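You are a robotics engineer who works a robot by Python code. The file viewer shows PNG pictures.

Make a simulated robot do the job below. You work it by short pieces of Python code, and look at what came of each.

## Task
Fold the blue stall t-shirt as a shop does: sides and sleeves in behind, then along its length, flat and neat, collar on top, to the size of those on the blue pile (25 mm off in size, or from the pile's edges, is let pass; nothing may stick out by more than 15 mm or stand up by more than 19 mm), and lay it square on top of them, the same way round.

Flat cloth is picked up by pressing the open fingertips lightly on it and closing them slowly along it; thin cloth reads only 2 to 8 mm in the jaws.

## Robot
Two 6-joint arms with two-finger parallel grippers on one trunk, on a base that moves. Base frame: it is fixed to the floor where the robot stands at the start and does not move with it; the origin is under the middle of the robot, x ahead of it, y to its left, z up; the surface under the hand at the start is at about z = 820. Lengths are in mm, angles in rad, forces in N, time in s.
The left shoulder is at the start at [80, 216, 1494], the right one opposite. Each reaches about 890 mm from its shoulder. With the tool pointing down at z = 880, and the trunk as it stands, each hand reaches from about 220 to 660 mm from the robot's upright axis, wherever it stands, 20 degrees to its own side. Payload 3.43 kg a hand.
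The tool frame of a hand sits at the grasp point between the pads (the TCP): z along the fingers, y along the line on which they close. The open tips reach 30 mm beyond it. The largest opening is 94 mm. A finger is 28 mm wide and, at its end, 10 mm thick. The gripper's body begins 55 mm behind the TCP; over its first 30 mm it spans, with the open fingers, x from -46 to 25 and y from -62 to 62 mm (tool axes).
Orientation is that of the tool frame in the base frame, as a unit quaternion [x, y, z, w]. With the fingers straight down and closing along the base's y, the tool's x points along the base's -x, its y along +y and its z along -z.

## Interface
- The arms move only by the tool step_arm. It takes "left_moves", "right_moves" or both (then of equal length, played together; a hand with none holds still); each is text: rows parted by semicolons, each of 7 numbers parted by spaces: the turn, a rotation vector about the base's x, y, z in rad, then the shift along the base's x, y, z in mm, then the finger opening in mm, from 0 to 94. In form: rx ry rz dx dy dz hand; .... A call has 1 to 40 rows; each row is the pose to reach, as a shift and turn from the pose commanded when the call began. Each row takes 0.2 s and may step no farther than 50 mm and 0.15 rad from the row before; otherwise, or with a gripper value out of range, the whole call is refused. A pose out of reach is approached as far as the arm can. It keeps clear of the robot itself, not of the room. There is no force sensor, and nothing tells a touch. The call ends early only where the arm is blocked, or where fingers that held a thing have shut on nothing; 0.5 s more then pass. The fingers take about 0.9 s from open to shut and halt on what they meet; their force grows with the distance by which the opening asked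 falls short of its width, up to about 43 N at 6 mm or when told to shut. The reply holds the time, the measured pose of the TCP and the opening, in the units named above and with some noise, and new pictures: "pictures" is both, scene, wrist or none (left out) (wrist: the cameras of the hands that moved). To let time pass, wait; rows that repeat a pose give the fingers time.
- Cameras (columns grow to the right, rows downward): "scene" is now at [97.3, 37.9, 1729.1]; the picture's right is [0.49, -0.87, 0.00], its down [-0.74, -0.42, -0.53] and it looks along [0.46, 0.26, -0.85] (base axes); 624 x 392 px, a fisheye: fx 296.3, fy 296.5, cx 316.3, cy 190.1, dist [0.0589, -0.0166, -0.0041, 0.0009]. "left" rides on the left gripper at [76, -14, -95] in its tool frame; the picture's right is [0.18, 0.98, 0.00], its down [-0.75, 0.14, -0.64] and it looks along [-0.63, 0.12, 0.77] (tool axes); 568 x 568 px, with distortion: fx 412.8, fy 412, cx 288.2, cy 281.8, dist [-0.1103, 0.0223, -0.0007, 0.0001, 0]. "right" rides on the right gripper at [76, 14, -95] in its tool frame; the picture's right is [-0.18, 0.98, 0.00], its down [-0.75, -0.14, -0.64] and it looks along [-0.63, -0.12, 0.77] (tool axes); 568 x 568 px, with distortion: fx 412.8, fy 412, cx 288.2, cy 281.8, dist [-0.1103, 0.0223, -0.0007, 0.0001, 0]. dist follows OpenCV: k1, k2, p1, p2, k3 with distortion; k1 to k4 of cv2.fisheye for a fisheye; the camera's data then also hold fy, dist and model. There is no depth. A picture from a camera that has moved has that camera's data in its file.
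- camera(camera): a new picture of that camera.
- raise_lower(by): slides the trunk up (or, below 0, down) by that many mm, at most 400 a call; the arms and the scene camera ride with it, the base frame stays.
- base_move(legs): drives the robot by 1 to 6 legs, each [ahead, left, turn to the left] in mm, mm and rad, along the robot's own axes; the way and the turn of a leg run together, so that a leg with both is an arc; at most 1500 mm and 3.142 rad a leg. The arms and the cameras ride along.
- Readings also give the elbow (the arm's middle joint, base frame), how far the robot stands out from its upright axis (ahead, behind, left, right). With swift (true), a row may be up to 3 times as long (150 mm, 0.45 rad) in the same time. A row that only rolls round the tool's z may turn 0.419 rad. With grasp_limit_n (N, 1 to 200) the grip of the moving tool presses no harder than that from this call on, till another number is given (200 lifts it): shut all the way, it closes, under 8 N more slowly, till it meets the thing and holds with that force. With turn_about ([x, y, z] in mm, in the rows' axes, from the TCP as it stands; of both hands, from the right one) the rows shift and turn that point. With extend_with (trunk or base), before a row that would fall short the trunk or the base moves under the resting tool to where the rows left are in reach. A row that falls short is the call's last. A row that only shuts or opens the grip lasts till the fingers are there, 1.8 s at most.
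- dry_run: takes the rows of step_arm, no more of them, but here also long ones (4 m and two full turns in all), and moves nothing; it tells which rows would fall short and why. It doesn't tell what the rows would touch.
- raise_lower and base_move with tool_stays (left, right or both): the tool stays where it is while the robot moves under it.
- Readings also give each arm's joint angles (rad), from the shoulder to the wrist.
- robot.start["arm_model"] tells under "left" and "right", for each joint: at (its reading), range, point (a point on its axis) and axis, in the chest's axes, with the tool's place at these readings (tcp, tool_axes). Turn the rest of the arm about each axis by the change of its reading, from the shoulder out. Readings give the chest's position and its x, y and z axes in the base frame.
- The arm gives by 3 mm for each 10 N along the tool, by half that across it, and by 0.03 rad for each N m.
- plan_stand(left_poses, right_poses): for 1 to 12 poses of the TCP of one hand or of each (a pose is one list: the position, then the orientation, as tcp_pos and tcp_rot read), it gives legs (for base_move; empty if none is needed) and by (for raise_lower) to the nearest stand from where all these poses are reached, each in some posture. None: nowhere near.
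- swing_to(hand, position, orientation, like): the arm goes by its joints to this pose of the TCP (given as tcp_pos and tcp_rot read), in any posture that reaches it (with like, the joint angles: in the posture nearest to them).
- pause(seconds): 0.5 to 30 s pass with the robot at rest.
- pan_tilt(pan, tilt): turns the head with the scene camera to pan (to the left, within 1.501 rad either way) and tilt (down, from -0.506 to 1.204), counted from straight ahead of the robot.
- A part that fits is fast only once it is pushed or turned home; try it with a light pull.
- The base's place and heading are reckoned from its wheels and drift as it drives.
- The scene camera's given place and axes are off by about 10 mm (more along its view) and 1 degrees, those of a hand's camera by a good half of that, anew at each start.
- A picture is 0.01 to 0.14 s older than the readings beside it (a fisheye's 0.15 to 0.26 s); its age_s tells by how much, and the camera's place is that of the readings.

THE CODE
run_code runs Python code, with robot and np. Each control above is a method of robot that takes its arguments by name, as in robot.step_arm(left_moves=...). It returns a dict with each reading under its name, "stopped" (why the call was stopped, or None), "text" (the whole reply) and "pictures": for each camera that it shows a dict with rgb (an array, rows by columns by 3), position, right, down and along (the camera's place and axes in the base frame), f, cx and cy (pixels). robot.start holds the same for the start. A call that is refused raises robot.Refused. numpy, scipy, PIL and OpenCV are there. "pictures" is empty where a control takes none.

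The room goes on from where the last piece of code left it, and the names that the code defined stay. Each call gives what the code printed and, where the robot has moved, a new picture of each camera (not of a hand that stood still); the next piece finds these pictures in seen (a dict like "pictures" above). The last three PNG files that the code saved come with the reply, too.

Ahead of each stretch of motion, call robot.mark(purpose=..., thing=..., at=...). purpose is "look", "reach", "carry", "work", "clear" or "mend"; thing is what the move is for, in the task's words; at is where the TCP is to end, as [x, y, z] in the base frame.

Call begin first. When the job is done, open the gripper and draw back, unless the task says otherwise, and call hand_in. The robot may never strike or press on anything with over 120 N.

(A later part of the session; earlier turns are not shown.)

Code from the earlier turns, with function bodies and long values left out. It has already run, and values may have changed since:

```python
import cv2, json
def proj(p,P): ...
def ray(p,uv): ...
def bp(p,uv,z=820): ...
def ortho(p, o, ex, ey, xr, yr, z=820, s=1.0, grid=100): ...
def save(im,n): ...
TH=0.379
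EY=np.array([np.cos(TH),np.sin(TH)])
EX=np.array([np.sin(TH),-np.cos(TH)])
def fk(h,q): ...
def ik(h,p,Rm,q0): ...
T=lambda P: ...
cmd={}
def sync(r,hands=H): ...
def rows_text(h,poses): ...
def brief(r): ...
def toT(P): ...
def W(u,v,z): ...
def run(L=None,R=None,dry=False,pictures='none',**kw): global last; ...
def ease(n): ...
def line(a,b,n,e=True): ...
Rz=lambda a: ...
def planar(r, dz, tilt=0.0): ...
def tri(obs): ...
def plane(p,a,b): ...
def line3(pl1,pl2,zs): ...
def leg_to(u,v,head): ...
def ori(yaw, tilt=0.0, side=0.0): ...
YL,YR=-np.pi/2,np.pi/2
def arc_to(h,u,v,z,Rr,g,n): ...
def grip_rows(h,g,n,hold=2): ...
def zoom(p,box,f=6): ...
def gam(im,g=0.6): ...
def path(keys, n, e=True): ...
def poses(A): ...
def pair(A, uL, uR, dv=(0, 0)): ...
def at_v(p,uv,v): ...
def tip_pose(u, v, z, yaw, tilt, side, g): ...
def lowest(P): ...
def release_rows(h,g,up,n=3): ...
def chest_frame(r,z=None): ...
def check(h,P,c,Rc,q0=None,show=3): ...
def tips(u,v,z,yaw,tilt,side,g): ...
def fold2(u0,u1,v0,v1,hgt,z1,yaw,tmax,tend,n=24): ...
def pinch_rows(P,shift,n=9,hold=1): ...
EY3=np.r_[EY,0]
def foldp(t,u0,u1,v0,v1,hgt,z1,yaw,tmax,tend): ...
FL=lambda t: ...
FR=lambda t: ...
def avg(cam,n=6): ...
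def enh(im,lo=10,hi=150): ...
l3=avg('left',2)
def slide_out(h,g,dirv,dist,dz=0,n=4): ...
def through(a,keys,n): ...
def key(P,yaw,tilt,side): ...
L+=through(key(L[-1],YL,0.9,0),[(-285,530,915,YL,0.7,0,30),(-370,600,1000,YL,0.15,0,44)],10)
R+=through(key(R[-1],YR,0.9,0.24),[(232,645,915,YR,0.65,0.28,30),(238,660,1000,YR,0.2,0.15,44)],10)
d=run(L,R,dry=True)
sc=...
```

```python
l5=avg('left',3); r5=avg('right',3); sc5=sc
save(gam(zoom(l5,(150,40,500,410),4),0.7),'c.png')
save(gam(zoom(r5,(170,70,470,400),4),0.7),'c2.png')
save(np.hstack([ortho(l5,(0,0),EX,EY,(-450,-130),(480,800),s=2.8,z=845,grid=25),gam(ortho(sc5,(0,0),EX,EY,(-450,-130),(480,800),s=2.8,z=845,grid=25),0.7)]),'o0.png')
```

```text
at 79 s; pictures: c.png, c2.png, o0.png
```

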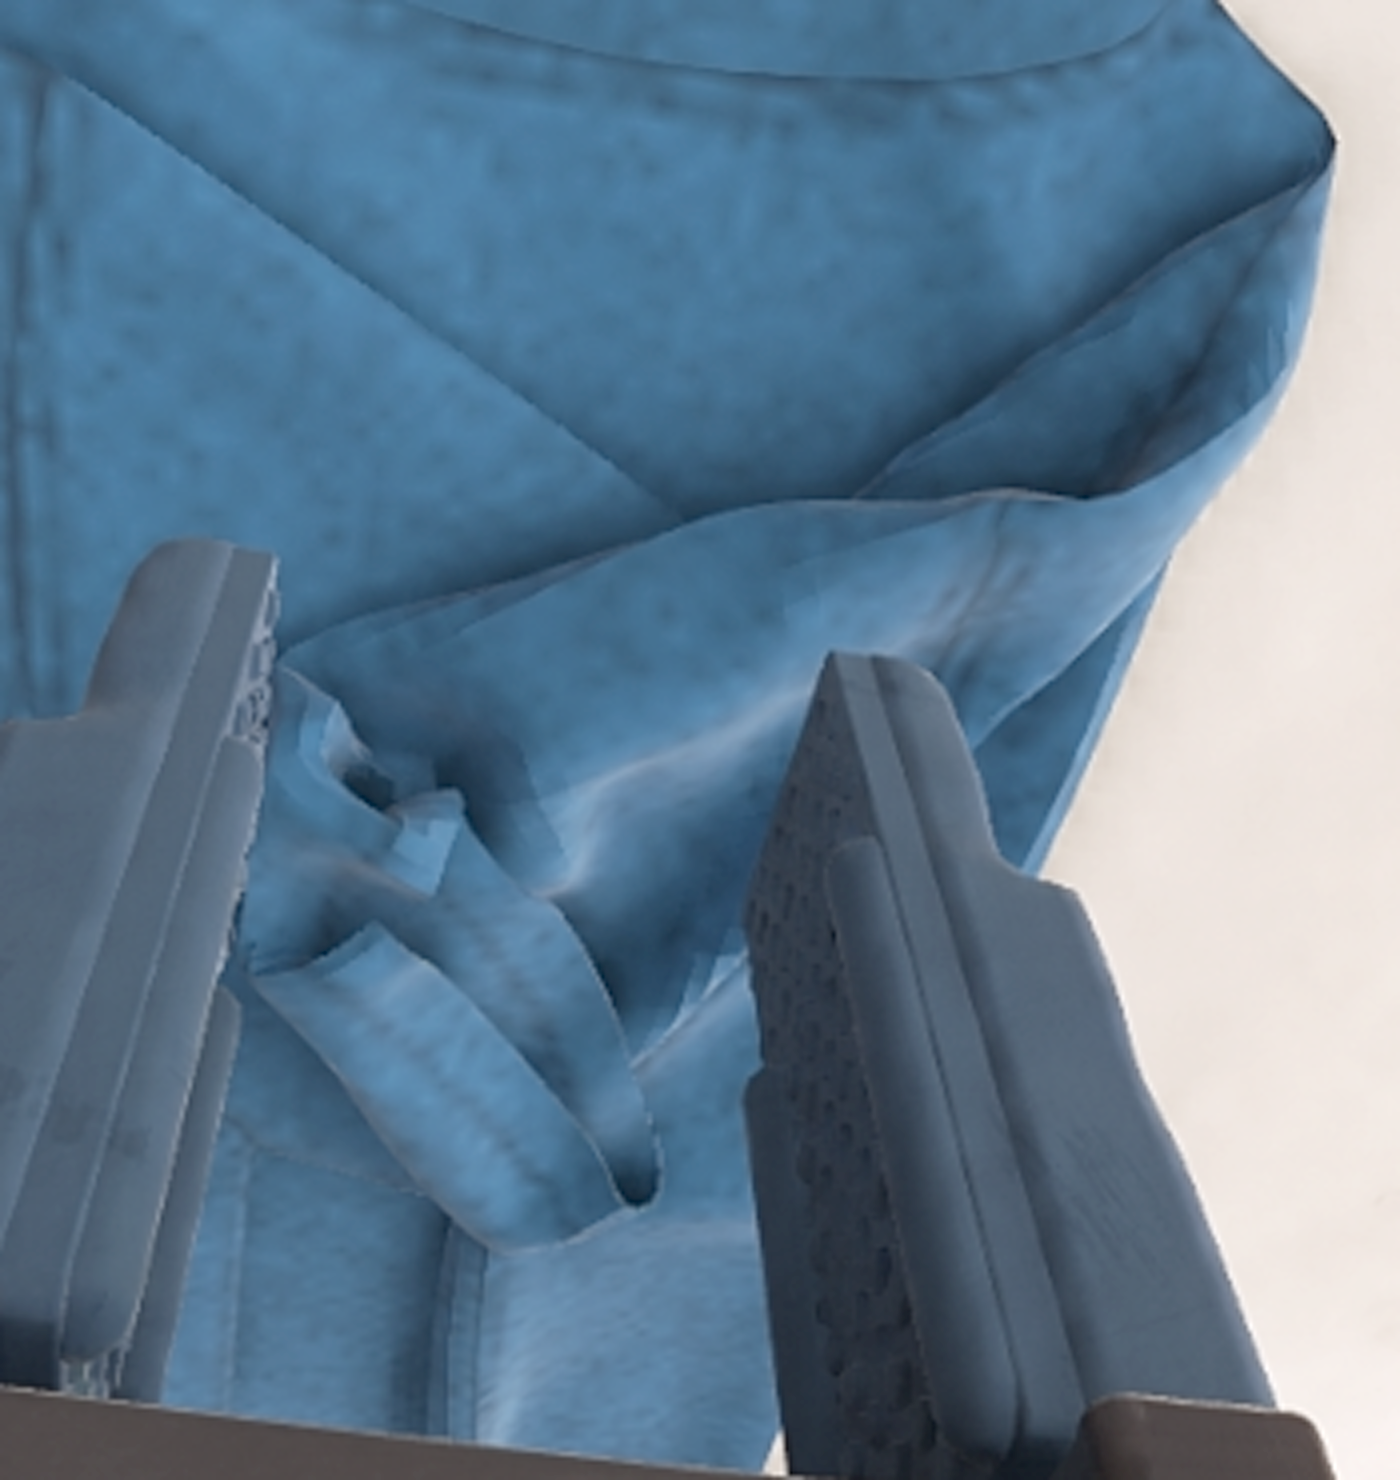

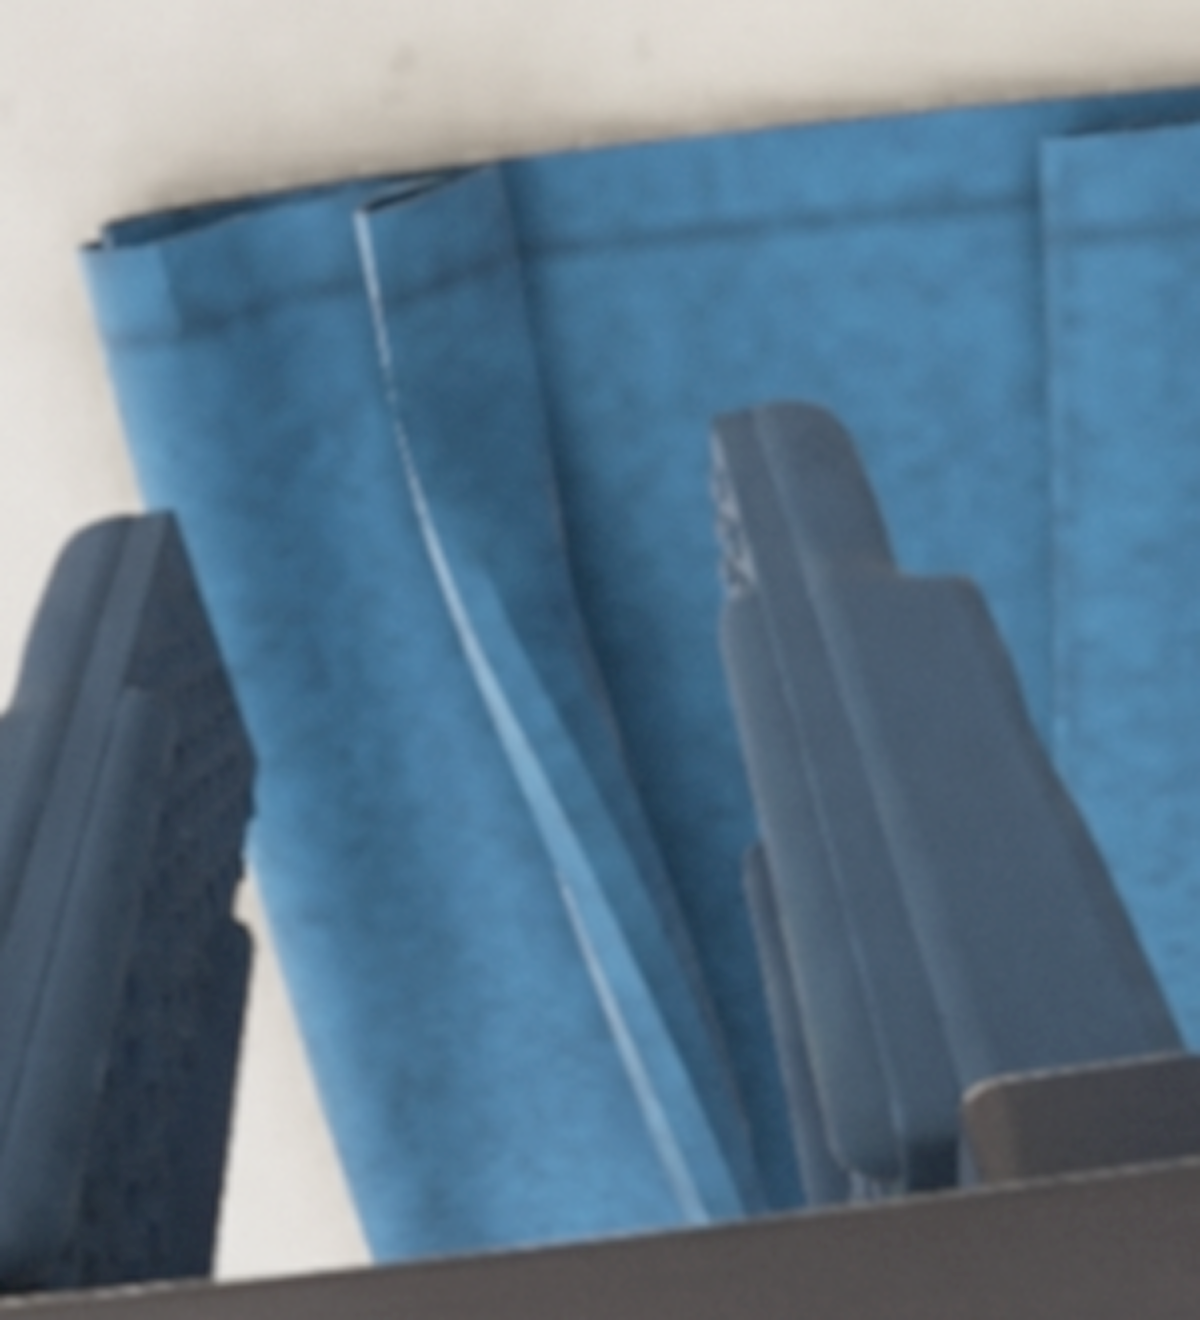

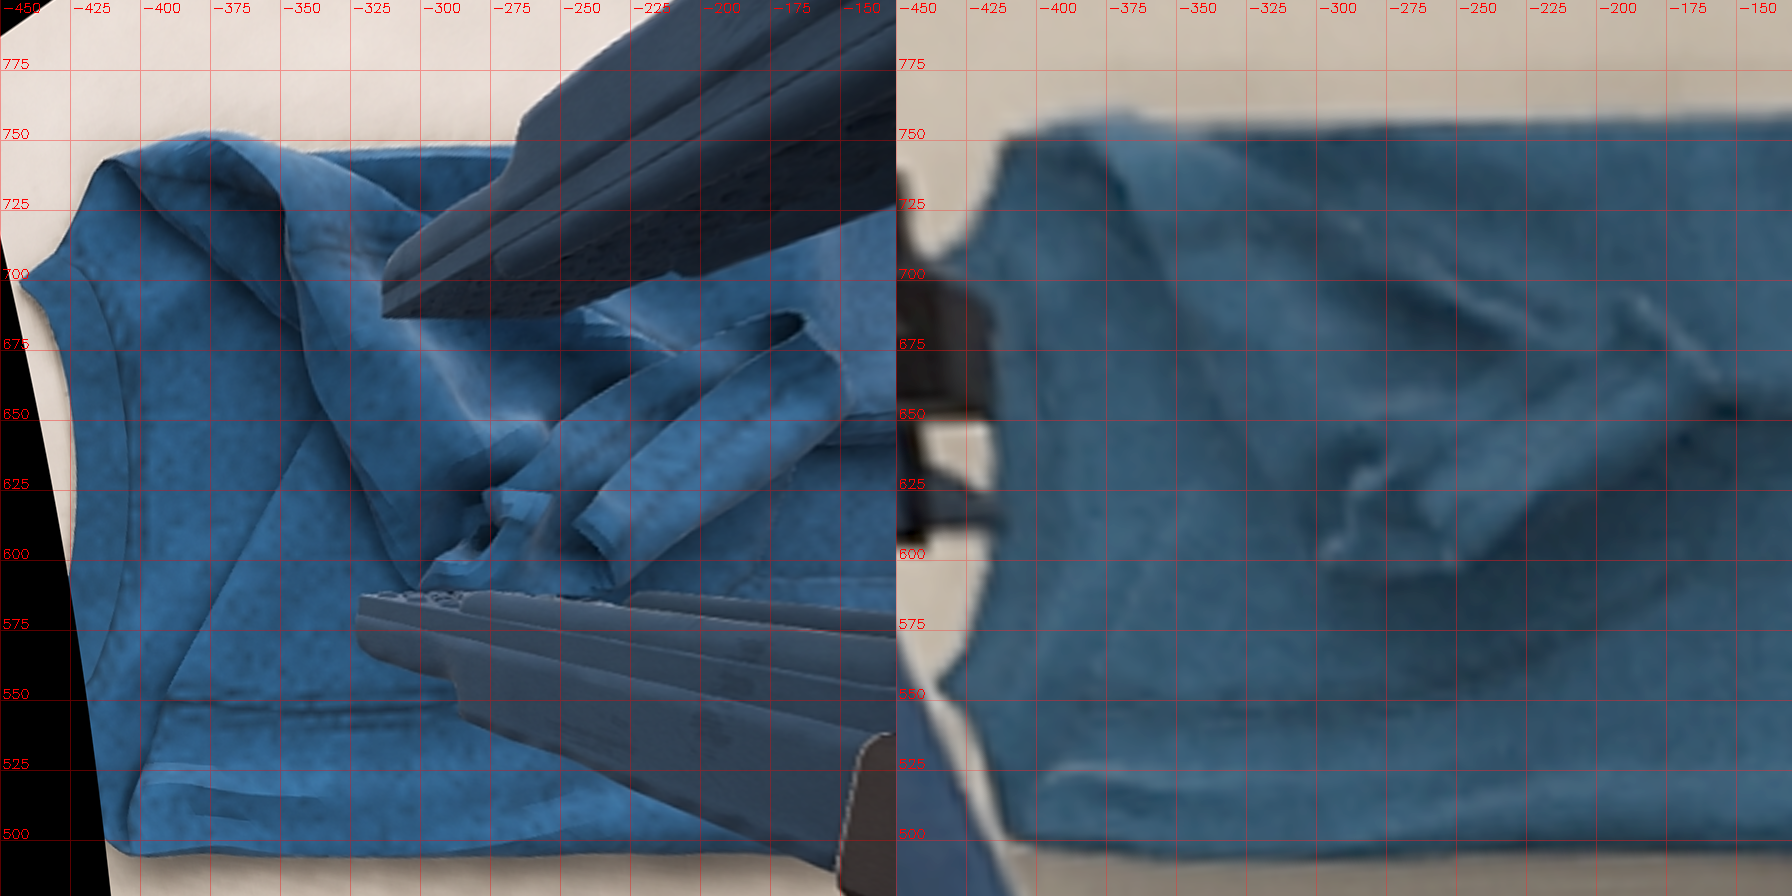

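```python
def tkey(u,v,ztip,yaw,g,tilt=0,side=0): return (u,v,ztip+30,yaw,tilt,side,g)
kL=key(cmd['left'],YL,0.15,0); kR=key(cmd['right'],YR,0.2,0.15)
L=through(kL,[tkey(-243,708,885,0.3,54)],15); R=through(kR,[tkey(196,738,880,0,94)],15)
L+=through(tkey(-243,708,885,0.3,54),[tkey(-243,706,845,0.3,54),tkey(-240,690,837,0.3,54),tkey(-225,620,836,0.3,54),tkey(-208,535,837,0.3,54),tkey(-206,520,860,0.3,54)],18)
R+=through(tkey(196,738,880,0,94),[tkey(196,738,838,0,94),tkey(196,730,830.5,0,94),tkey(196,690,830,0,94),tkey(196,650,830.5,0,94),tkey(196,640,855,0,94)],18)
L+=through(tkey(-206,520,860,0.3,54),[tkey(-215,520,905,0.2,54),tkey(-260,545,965,0.1,54)],6)
R+=through(tkey(196,640,855,0,94),[tkey(196,635,905,0,94),tkey(190,630,965,0,94)],6)
d=run(L,R,dry=True)
if 'short' not in d['text']:
    robot.mark(purpose="mend",thing="curled sleeve and side of the blue t-shirt",at=W(-208,535,867).tolist())
    r=run(L,R)
    sc=avg('scene')
    save(gam(ortho(sc,(0,0),EX,EY,(-480,320),(450,830),s=2.3,z=826,grid=50),0.7),'o0.png')
```

```text
every row is in reach
Traceback (most recent call last):
  File "code34", line 12, in <module>
    r=run(L,R)
  File "code6", line 28, in run
    r=robot.step_arm(pictures=pictures,**a,**kw)
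Refused: row 6 steps farther than a row can; nothing moved
at 79 s; pictures: scene
```

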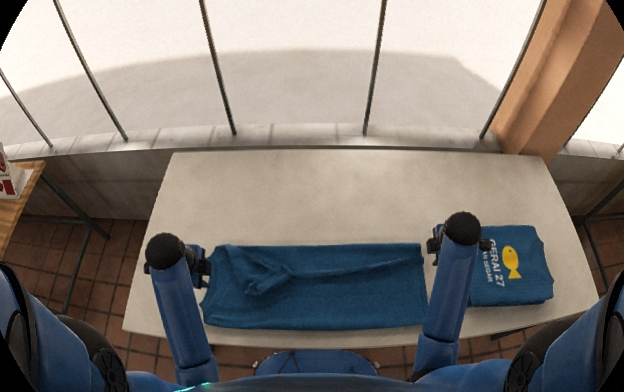

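```python
def maxstep(h,P):
    Q=[cmd[h]]+P
    return max(np.linalg.norm(a[0]-b[0]) for a,b in zip(Q,Q[1:])).round(1), round(max((a[1]*b[1].inv()).magnitude() for a,b in zip(Q,Q[1:])),3)
L=through(kL,[tkey(-243,708,885,0.3,54)],17); R=through(kR,[tkey(196,738,880,0,94)],17)
L+=through(tkey(-243,708,885,0.3,54),[tkey(-243,706,845,0.3,54),tkey(-240,690,837,0.3,54),tkey(-225,620,836,0.3,54),tkey(-208,535,837,0.3,54),tkey(-206,520,860,0.3,54)],18)
R+=through(tkey(196,738,880,0,94),[tkey(196,738,838,0,94),tkey(196,730,830.5,0,94),tkey(196,690,830,0,94),tkey(196,650,830.5,0,94),tkey(196,640,855,0,94)],18)
L+=through(tkey(-206,520,860,0.3,54),[tkey(-215,520,905,0.2,54),tkey(-260,545,965,0.1,54)],5)
R+=through(tkey(196,640,855,0,94),[tkey(196,635,905,0,94),tkey(190,630,965,0,94)],5)
print(maxstep('left',L),maxstep('right',R))
d=run(L,R,dry=True)
if 'short' not in d['text']:
    robot.mark(purpose="mend",thing="curled sleeve and side of the blue t-shirt",at=W(-208,535,867).tolist())
    r=run(L,R)
    sc=avg('scene')
    save(gam(ortho(sc,(0,0),EX,EY,(-480,320),(450,830),s=2.3,z=826,grid=50),0.7),'o0.png')
```

```text
(np.float64(31.0), 0.142) (np.float64(28.1), 0.119)
every row is in reach
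t 87.5 stopped None chest z 1461.5 base [201.4, 169.9, 0.374]
  left uvz [-260.1  544.4  995.6] grip 52.4 err [-0.6 -0.1  0.6] rot err 0.003 q [-0.18 -0.35  2.33  0.   -1.98  0.28] elb z 1108.0
  right uvz [189.1 630.4 994.5] grip 94.0 err [ 0.   1.  -0.5] rot err 0.005 q [ 0.19 -0.09  2.11  0.   -2.01 -0.2 ] elb z 1097.0
at 87 s; pictures: scene, right, left, o0.png
```

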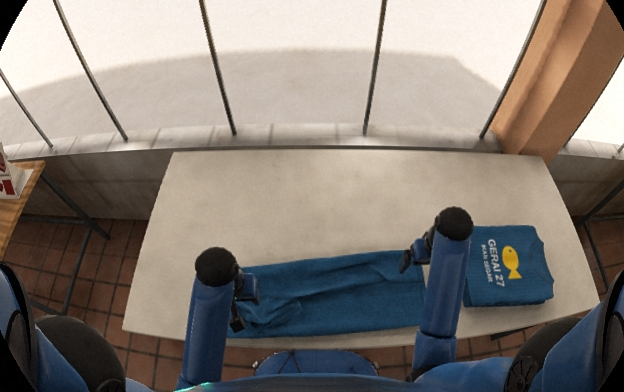

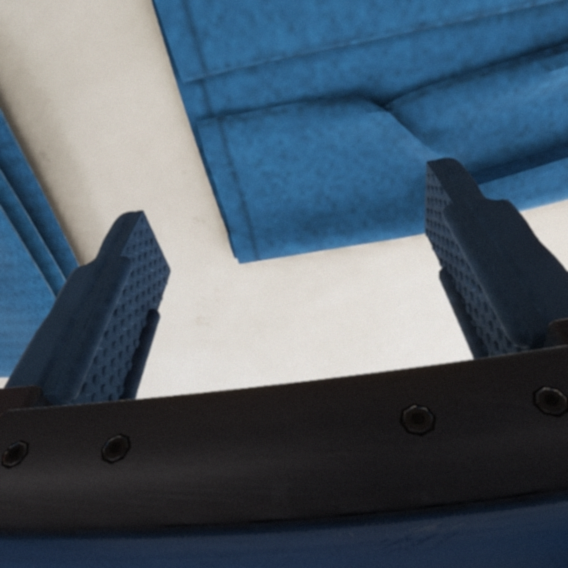

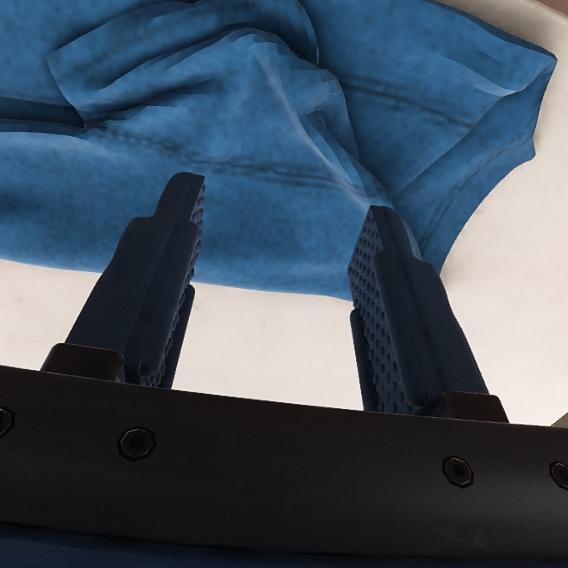

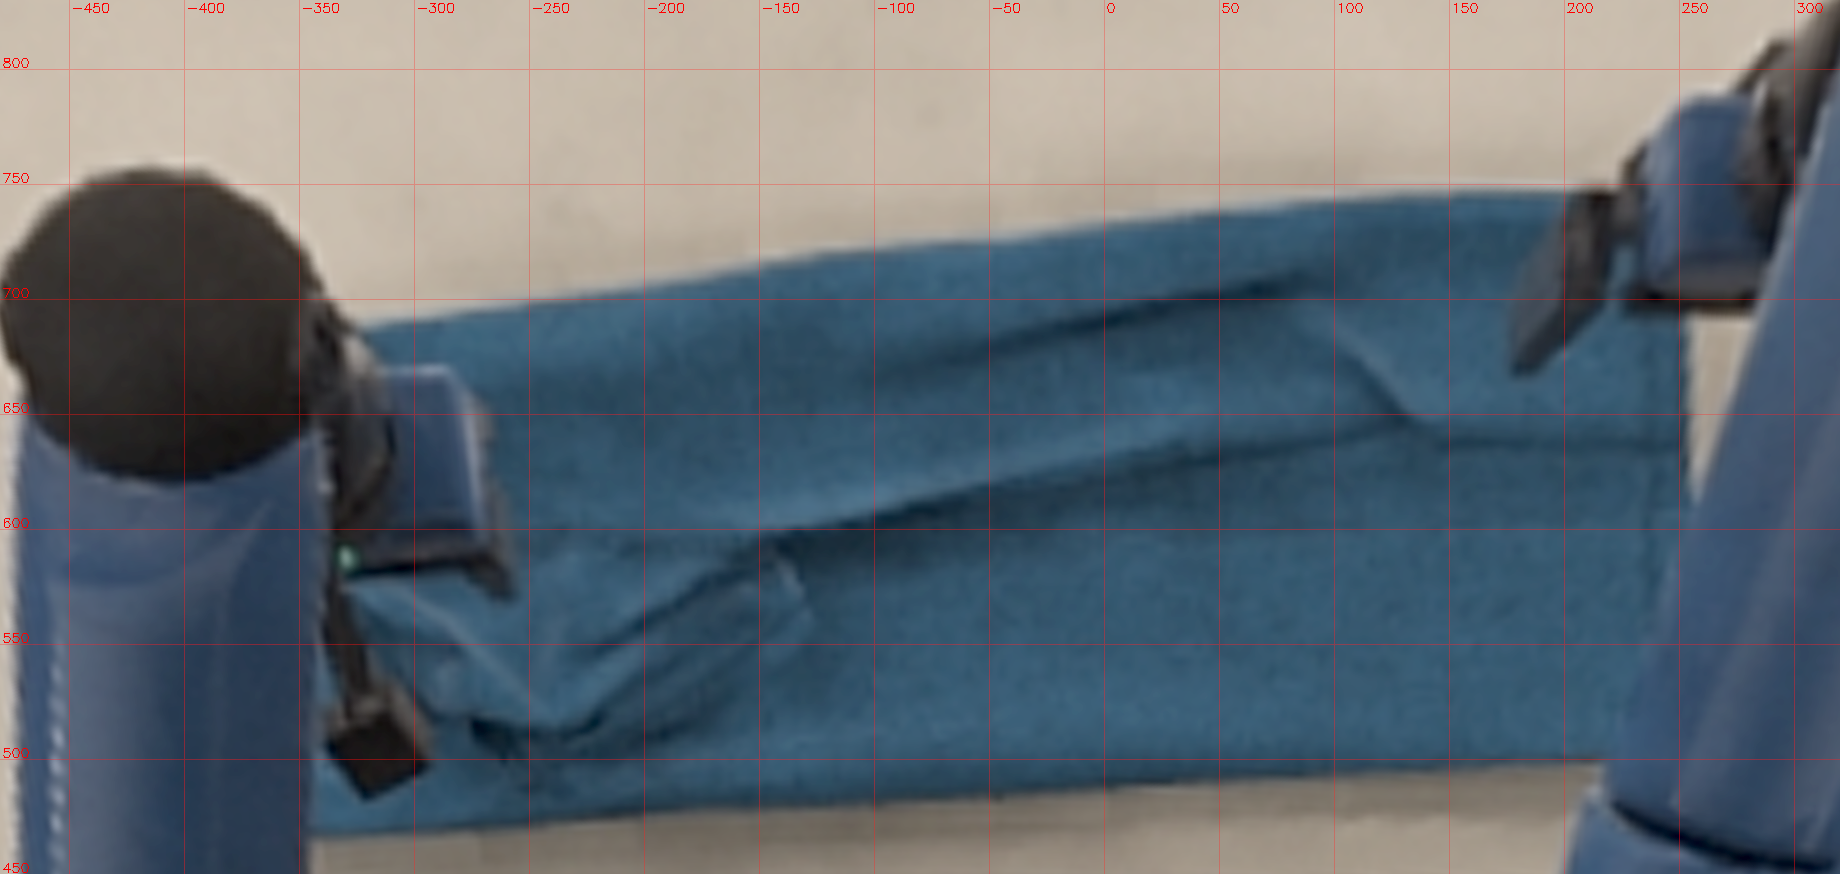

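```python
l6=avg('left',3); r6=avg('right',3); sc6=sc
save(gam(cv2.resize(l6['rgb'][:330],None,fx=3,fy=3,interpolation=cv2.INTER_CUBIC)[::-1,::-1],0.7),'c.png')
save(np.hstack([ortho(l6,(0,0),EX,EY,(-480,-80),(430,780),s=2.3,z=830,grid=50),ortho(r6,(0,0),EX,EY,(-80,320),(430,780),s=2.3,z=828,grid=50)]),'o0.png')
save(enh(ortho(sc6,(0,0),EX,EY,(-480,320),(430,780),s=2.3,z=830,grid=0),30,130),'o1.png')
```

```text
at 87 s; pictures: c.png, o0.png, o1.png
```

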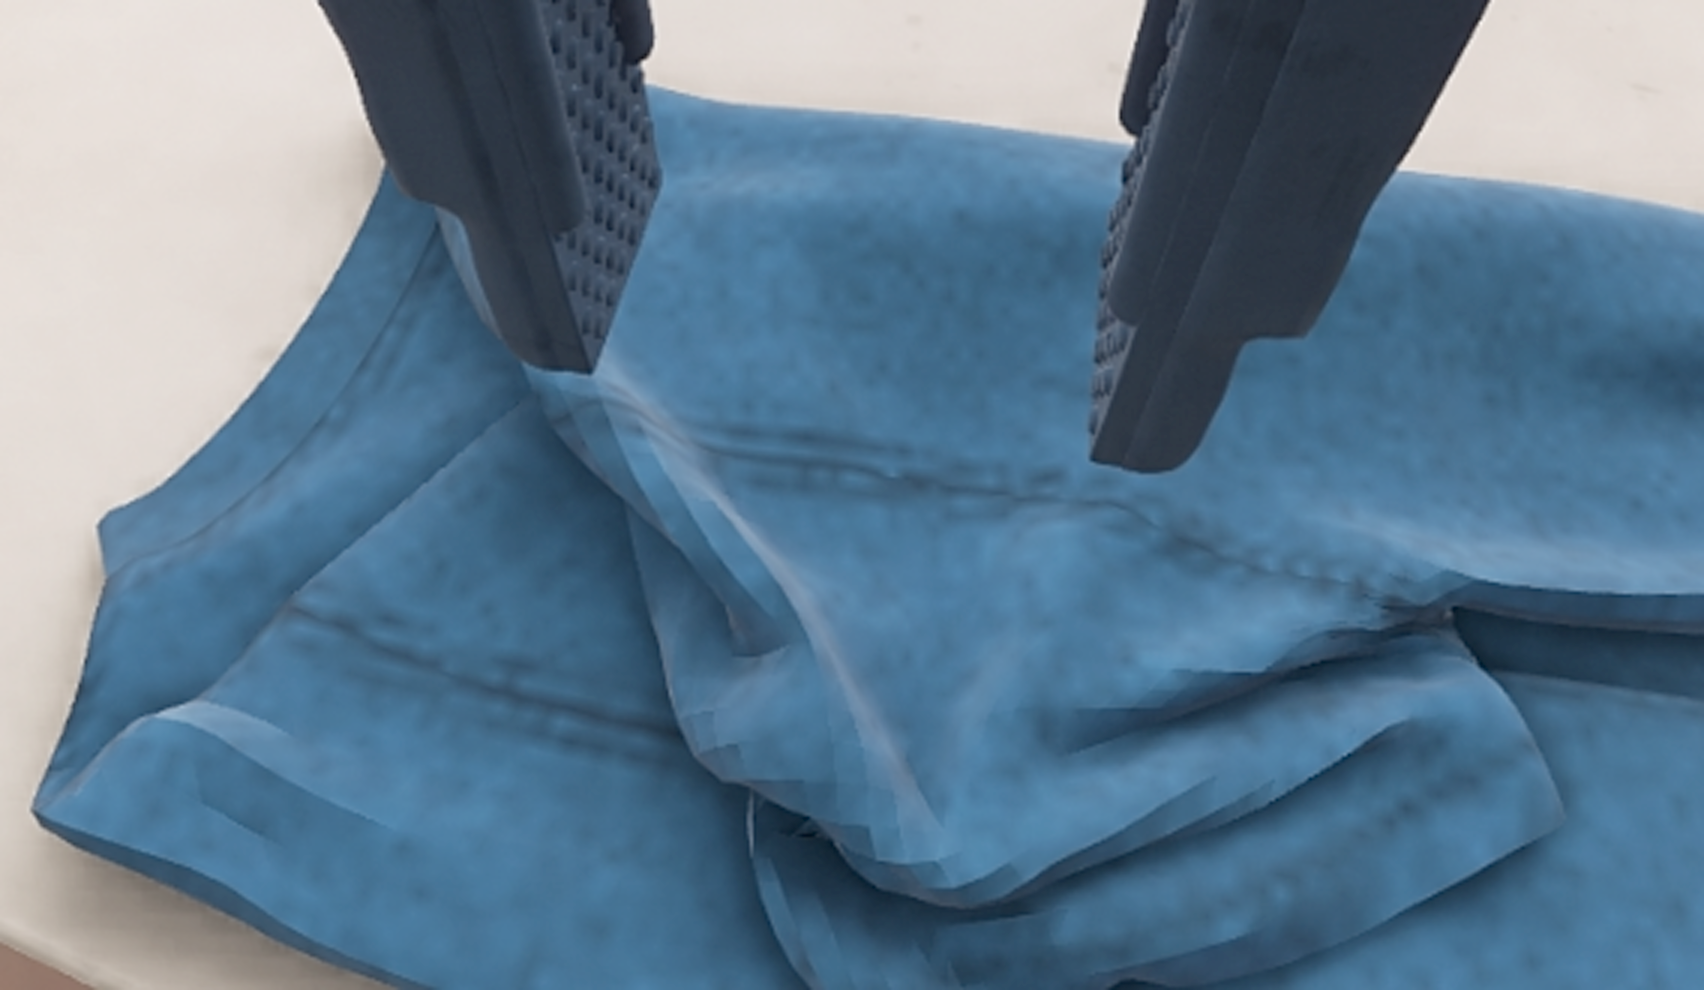

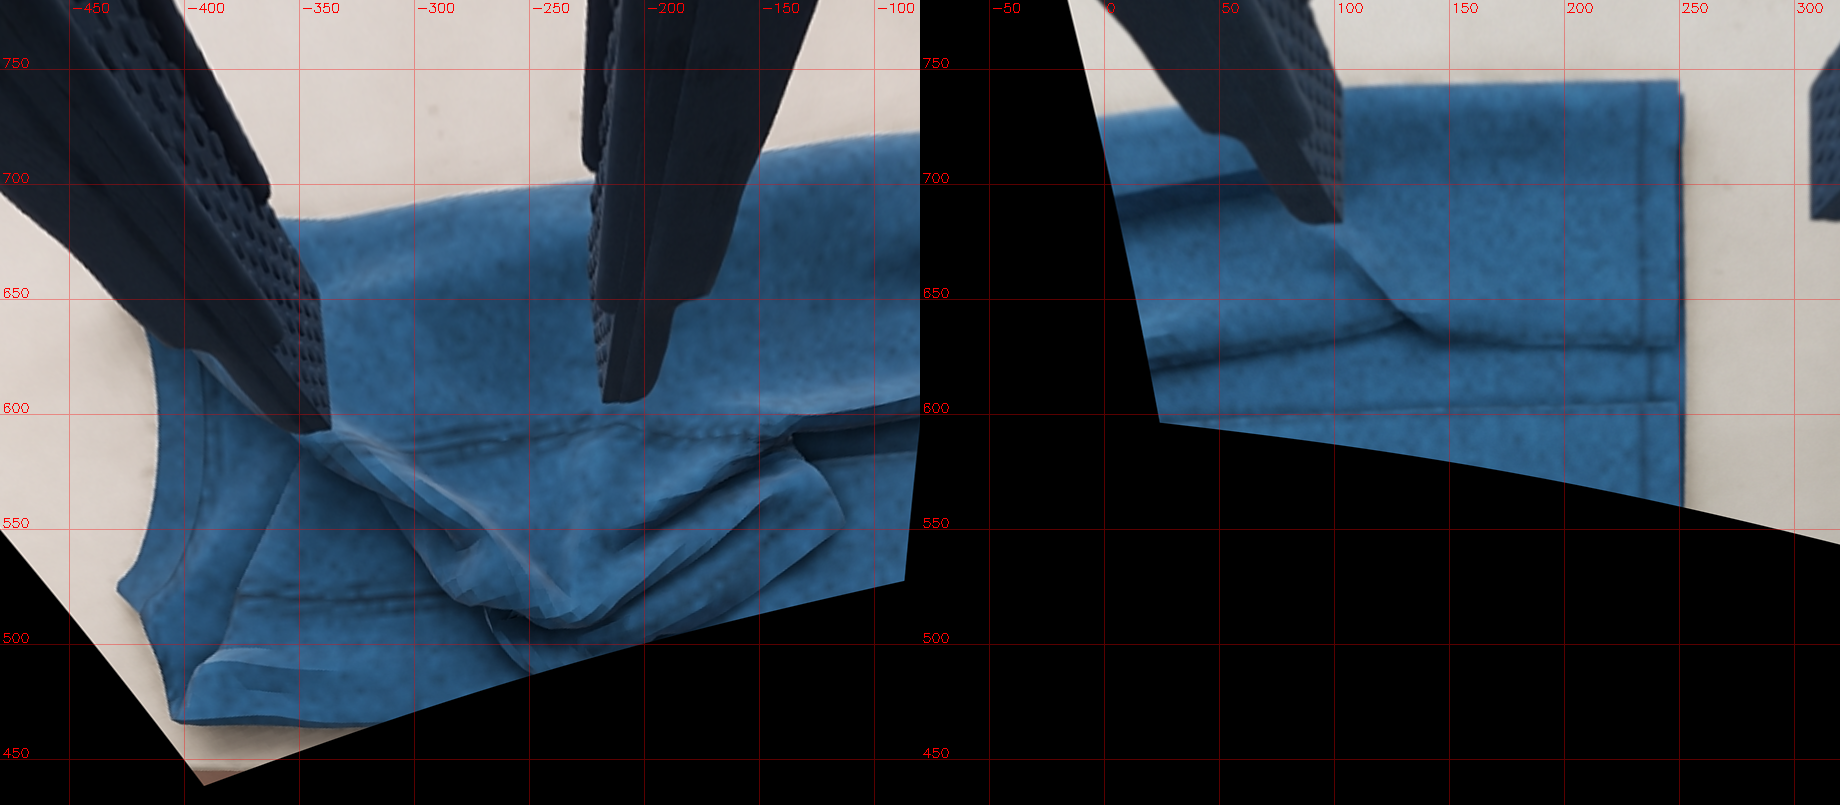

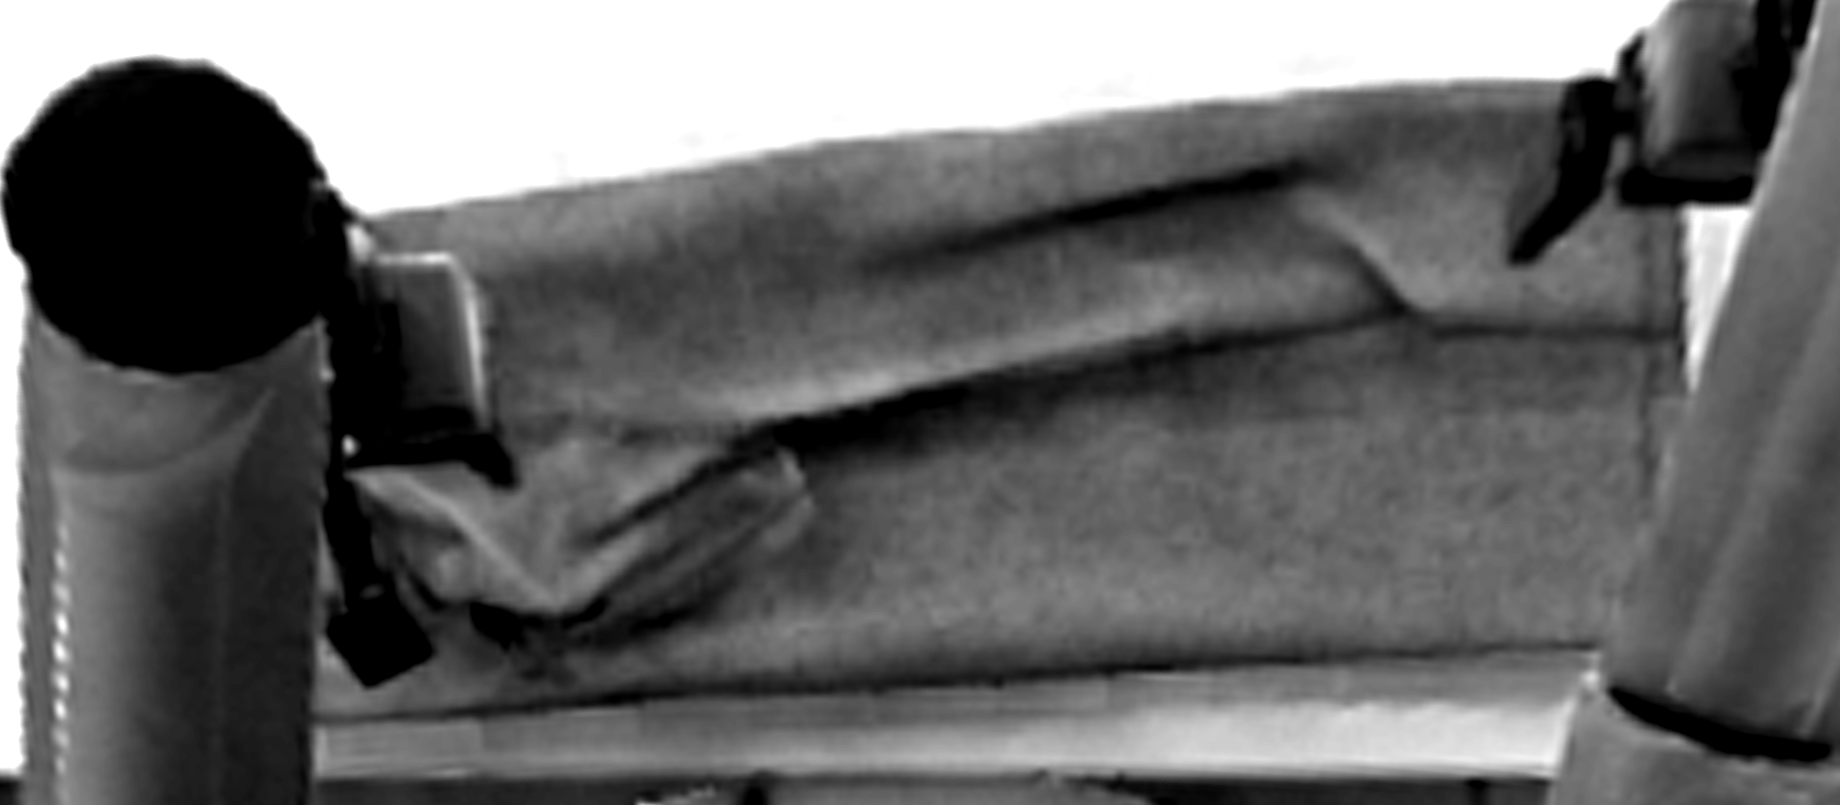

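```python
def frame_at(u,v,head,z):
    return np.r_[W(u,v,0)[:2],z], Rz(head).as_matrix()
for vb in (10,-30):
  c,Rc=frame_at(-80,vb,TH,1461)
  for tl,sd in ((1.0,0),(1.15,0),(1.15,0.2),(1.3,0.2)):
    print(vb,tl,sd)
    check('right',[tips(232,405,828,YR,tl,sd,40),tips(232,438,824,YR,tl,sd,40)],c,Rc,q0=np.array([0.3,-0.3,1.6,0.5,-0.5,-2.2]))
c,Rc=frame_at(-80,10,TH,1461)
print('hang'); check('right',[tips(232,v,z,YR,t,0,0) for v,z,t in ((500,1000,1.0),(620,1180,.9),(770,1355,.9),(640,1230,.8),(470,1080,.7),(520,1030,.5),(650,930,0.1))],c,Rc,q0=np.array([0.3,-0.3,1.6,0.5,-0.5,-2.2]),show=1)
c,Rc=frame_at(-80,250,TH,1461)
print('end'); check('right',[tips(232,v,z,YR,t,0,0) for v,z,t in ((650,930,0.1),(700,880,-0.2),(750,836,-0.45))],c,Rc,q0=np.array([0.3,-0.3,1.6,0.,-1.5,-1.8]),show=1)
```

```text
10 1.0 0
right 0 [ 0.66 -0.45  1.62  1.11 -0.6  -3.  ] err 6 elbow [ -18. -140. 1119.]
right 1 [ 0.57 -0.38  1.54  1.13 -0.53 -2.97] err 0 elbow [  -3. -163. 1110.]
10 1.15 0
right 0 [ 0.58 -0.46  1.63  1.2  -0.51 -3.  ] err 43 elbow [ -27. -145. 1120.]
right 1 [ 0.52 -0.39  1.55  1.22 -0.45 -3.  ] err 35 elbow [ -10. -165. 1112.]
10 1.15 0.2
right 0 [ 0.44 -0.48  1.49 -0.98  0.25 -0.78] err 0 elbow [ -41. -159. 1122.]
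right 1 [ 0.34 -0.4   1.43 -0.75  0.17 -0.96] err 0 elbow [ -21. -180. 1113.]
10 1.3 0.2
right 0 [ 0.49 -0.44  1.33 -0.62  0.48 -1.14] err 0 elbow [ -25. -160. 1117.]
right 1 [ 0.37 -0.36  1.27 -0.4   0.42 -1.3 ] err 0 elbow [  -7. -182. 1109.]
-30 1.0 0
right 0 [ 0.55 -0.37  1.55  1.09 -0.52 -2.92] err 0 elbow [-1.00e+00 -1.66e+02  1.11e+03]
right 1 [ 0.47 -0.29  1.48  1.04 -0.46 -2.83] err 0 elbow [  19. -185. 1103.]
-30 1.15 0
right 0 [ 0.51 -0.38  1.55  1.23 -0.45 -3.  ] err 32 elbow [  -7. -167. 1111.]
right 1 [ 0.45 -0.3   1.47  1.25 -0.4  -3.  ] err 27 elbow [  15. -184. 1104.]
-30 1.15 0.2
right 0 [ 0.33 -0.39  1.44 -0.77  0.15 -0.94] err 0 elbow [ -19. -182. 1112.]
right 1 [ 0.27 -0.31  1.37 -0.48  0.11 -1.21] err 0 elbow [   8. -196. 1105.]
-30 1.3 0.2
right 0 [ 0.36 -0.35  1.29 -0.38  0.4  -1.31] err 0 elbow [  -5. -184. 1108.]
right 1 [ 0.29 -0.27  1.21 -0.22  0.37 -1.44] err 0 elbow [  21. -198. 1102.]
hang
right 0 [ 0.43 -0.34  2.09  0.48 -0.85 -2.14] err 0 elbow [   2. -180. 1107.]
right 1 [ 0.27  0.23  2.17  0.21 -1.52 -1.75] err 0 elbow [ 193. -247. 1117.]
right 2 [ 0.19  0.87  1.69  0.15 -1.67 -1.68] err 0 elbow [ 375. -273. 1256.]
right 3 [ 0.25  0.44  2.12  0.18 -1.77 -1.71] err 0 elbow [ 262. -262. 1149.]
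right 4 [ 0.4  -0.18  2.39  0.25 -1.56 -1.89] err 0 elbow [  55. -205. 1098.]
right 5 [ 0.29  0.02  2.11  0.14 -1.65 -1.82] err 0 elbow [ 121. -228. 1099.]
right 6 [ 0.18  0.57  1.08  0.02 -1.55 -1.75] err 0 elbow [ 302. -256. 1175.]
end
right 0 [ 0.31 -0.1   2.    0.03 -1.8  -1.88] err 0 elbow [  79. -216. 1097.]
right 1 [ 0.23  0.2   1.48 -0.05 -1.87 -1.81] err 0 elbow [ 185. -240. 1113.]
right 2 [ 0.18  0.64  0.57 -0.08 -1.66 -1.74] err 0 elbow [ 322. -260. 1193.]
at 87 s; pictures: none, as the robot has not moved
```

```python
robot.mark(purpose="mend",thing="blue t-shirt",at=W(-362,520,852).tolist())
lg=leg_to(-80,-20,TH); print(lg)
r=robot.base_move(legs=[lg]); last=r; sync(r); brief(r)
L=through(key(cmd['left'],0.1,0,0),[tkey(-358,522,880,YL,10)],16); R=through(key(cmd['right'],0,0,0),[tkey(210,548,880,YR,10)],16)
print(maxstep('left',L),maxstep('right',R))
d=run(L,R,dry=True)
if 'short' not in d['text']:
    r=run(L,R)
    l3=avg('left',2); r3=avg('right',2); sc=avg('scene')
    save(np.hstack([ortho(l3,(0,0),EX,EY,(-480,-180),(400,700),s=3,grid=25,z=822),ortho(r3,(0,0),EX,EY,(20,320),(400,700),s=3,grid=25,z=822)]),'o1.png')
    save(gam(ortho(sc,(0,0),EX,EY,(-480,320),(400,830),s=2.3,z=822,grid=50),0.7),'o0.png')
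```

```text
[-270.0, -4.0, 0.005]
t 89.6 stopped None chest z 1461.5 base [-50.1, 62.7, 0.386]
  left uvz [-256.5  271.5  994.5] grip 52.4 err [0. 0. 0.] rot err 0.000 q [-0.18 -0.35  2.33  0.   -1.98  0.28] elb z 1108.0
  right uvz [192.3 360.7 992.7] grip 94.0 err [0. 0. 0.] rot err 0.000 q [ 0.19 -0.09  2.1   0.   -2.01 -0.2 ] elb z 1097.0
(np.float64(22.7), 0.134) (np.float64(16.4), 0.126)
every row is in reach
t 93.3 stopped None chest z 1461.5 base [-50.1, 62.7, 0.386]
  left uvz [-358.6  519.   911.4] grip 10.4 err [-3.  -0.5  1.4] rot err 0.008 q [ 0.13  0.32  1.32  0.   -1.65 -1.7 ] elb z 1130.0
  right uvz [209.5 545.  912. ] grip 10.1 err [-3.  -0.7  2. ] rot err 0.004 q [ 0.16  0.4   1.21  0.   -1.61 -1.72] elb z 1142.0
at 93 s; pictures: scene, right, left, o1.png, o0.png
```

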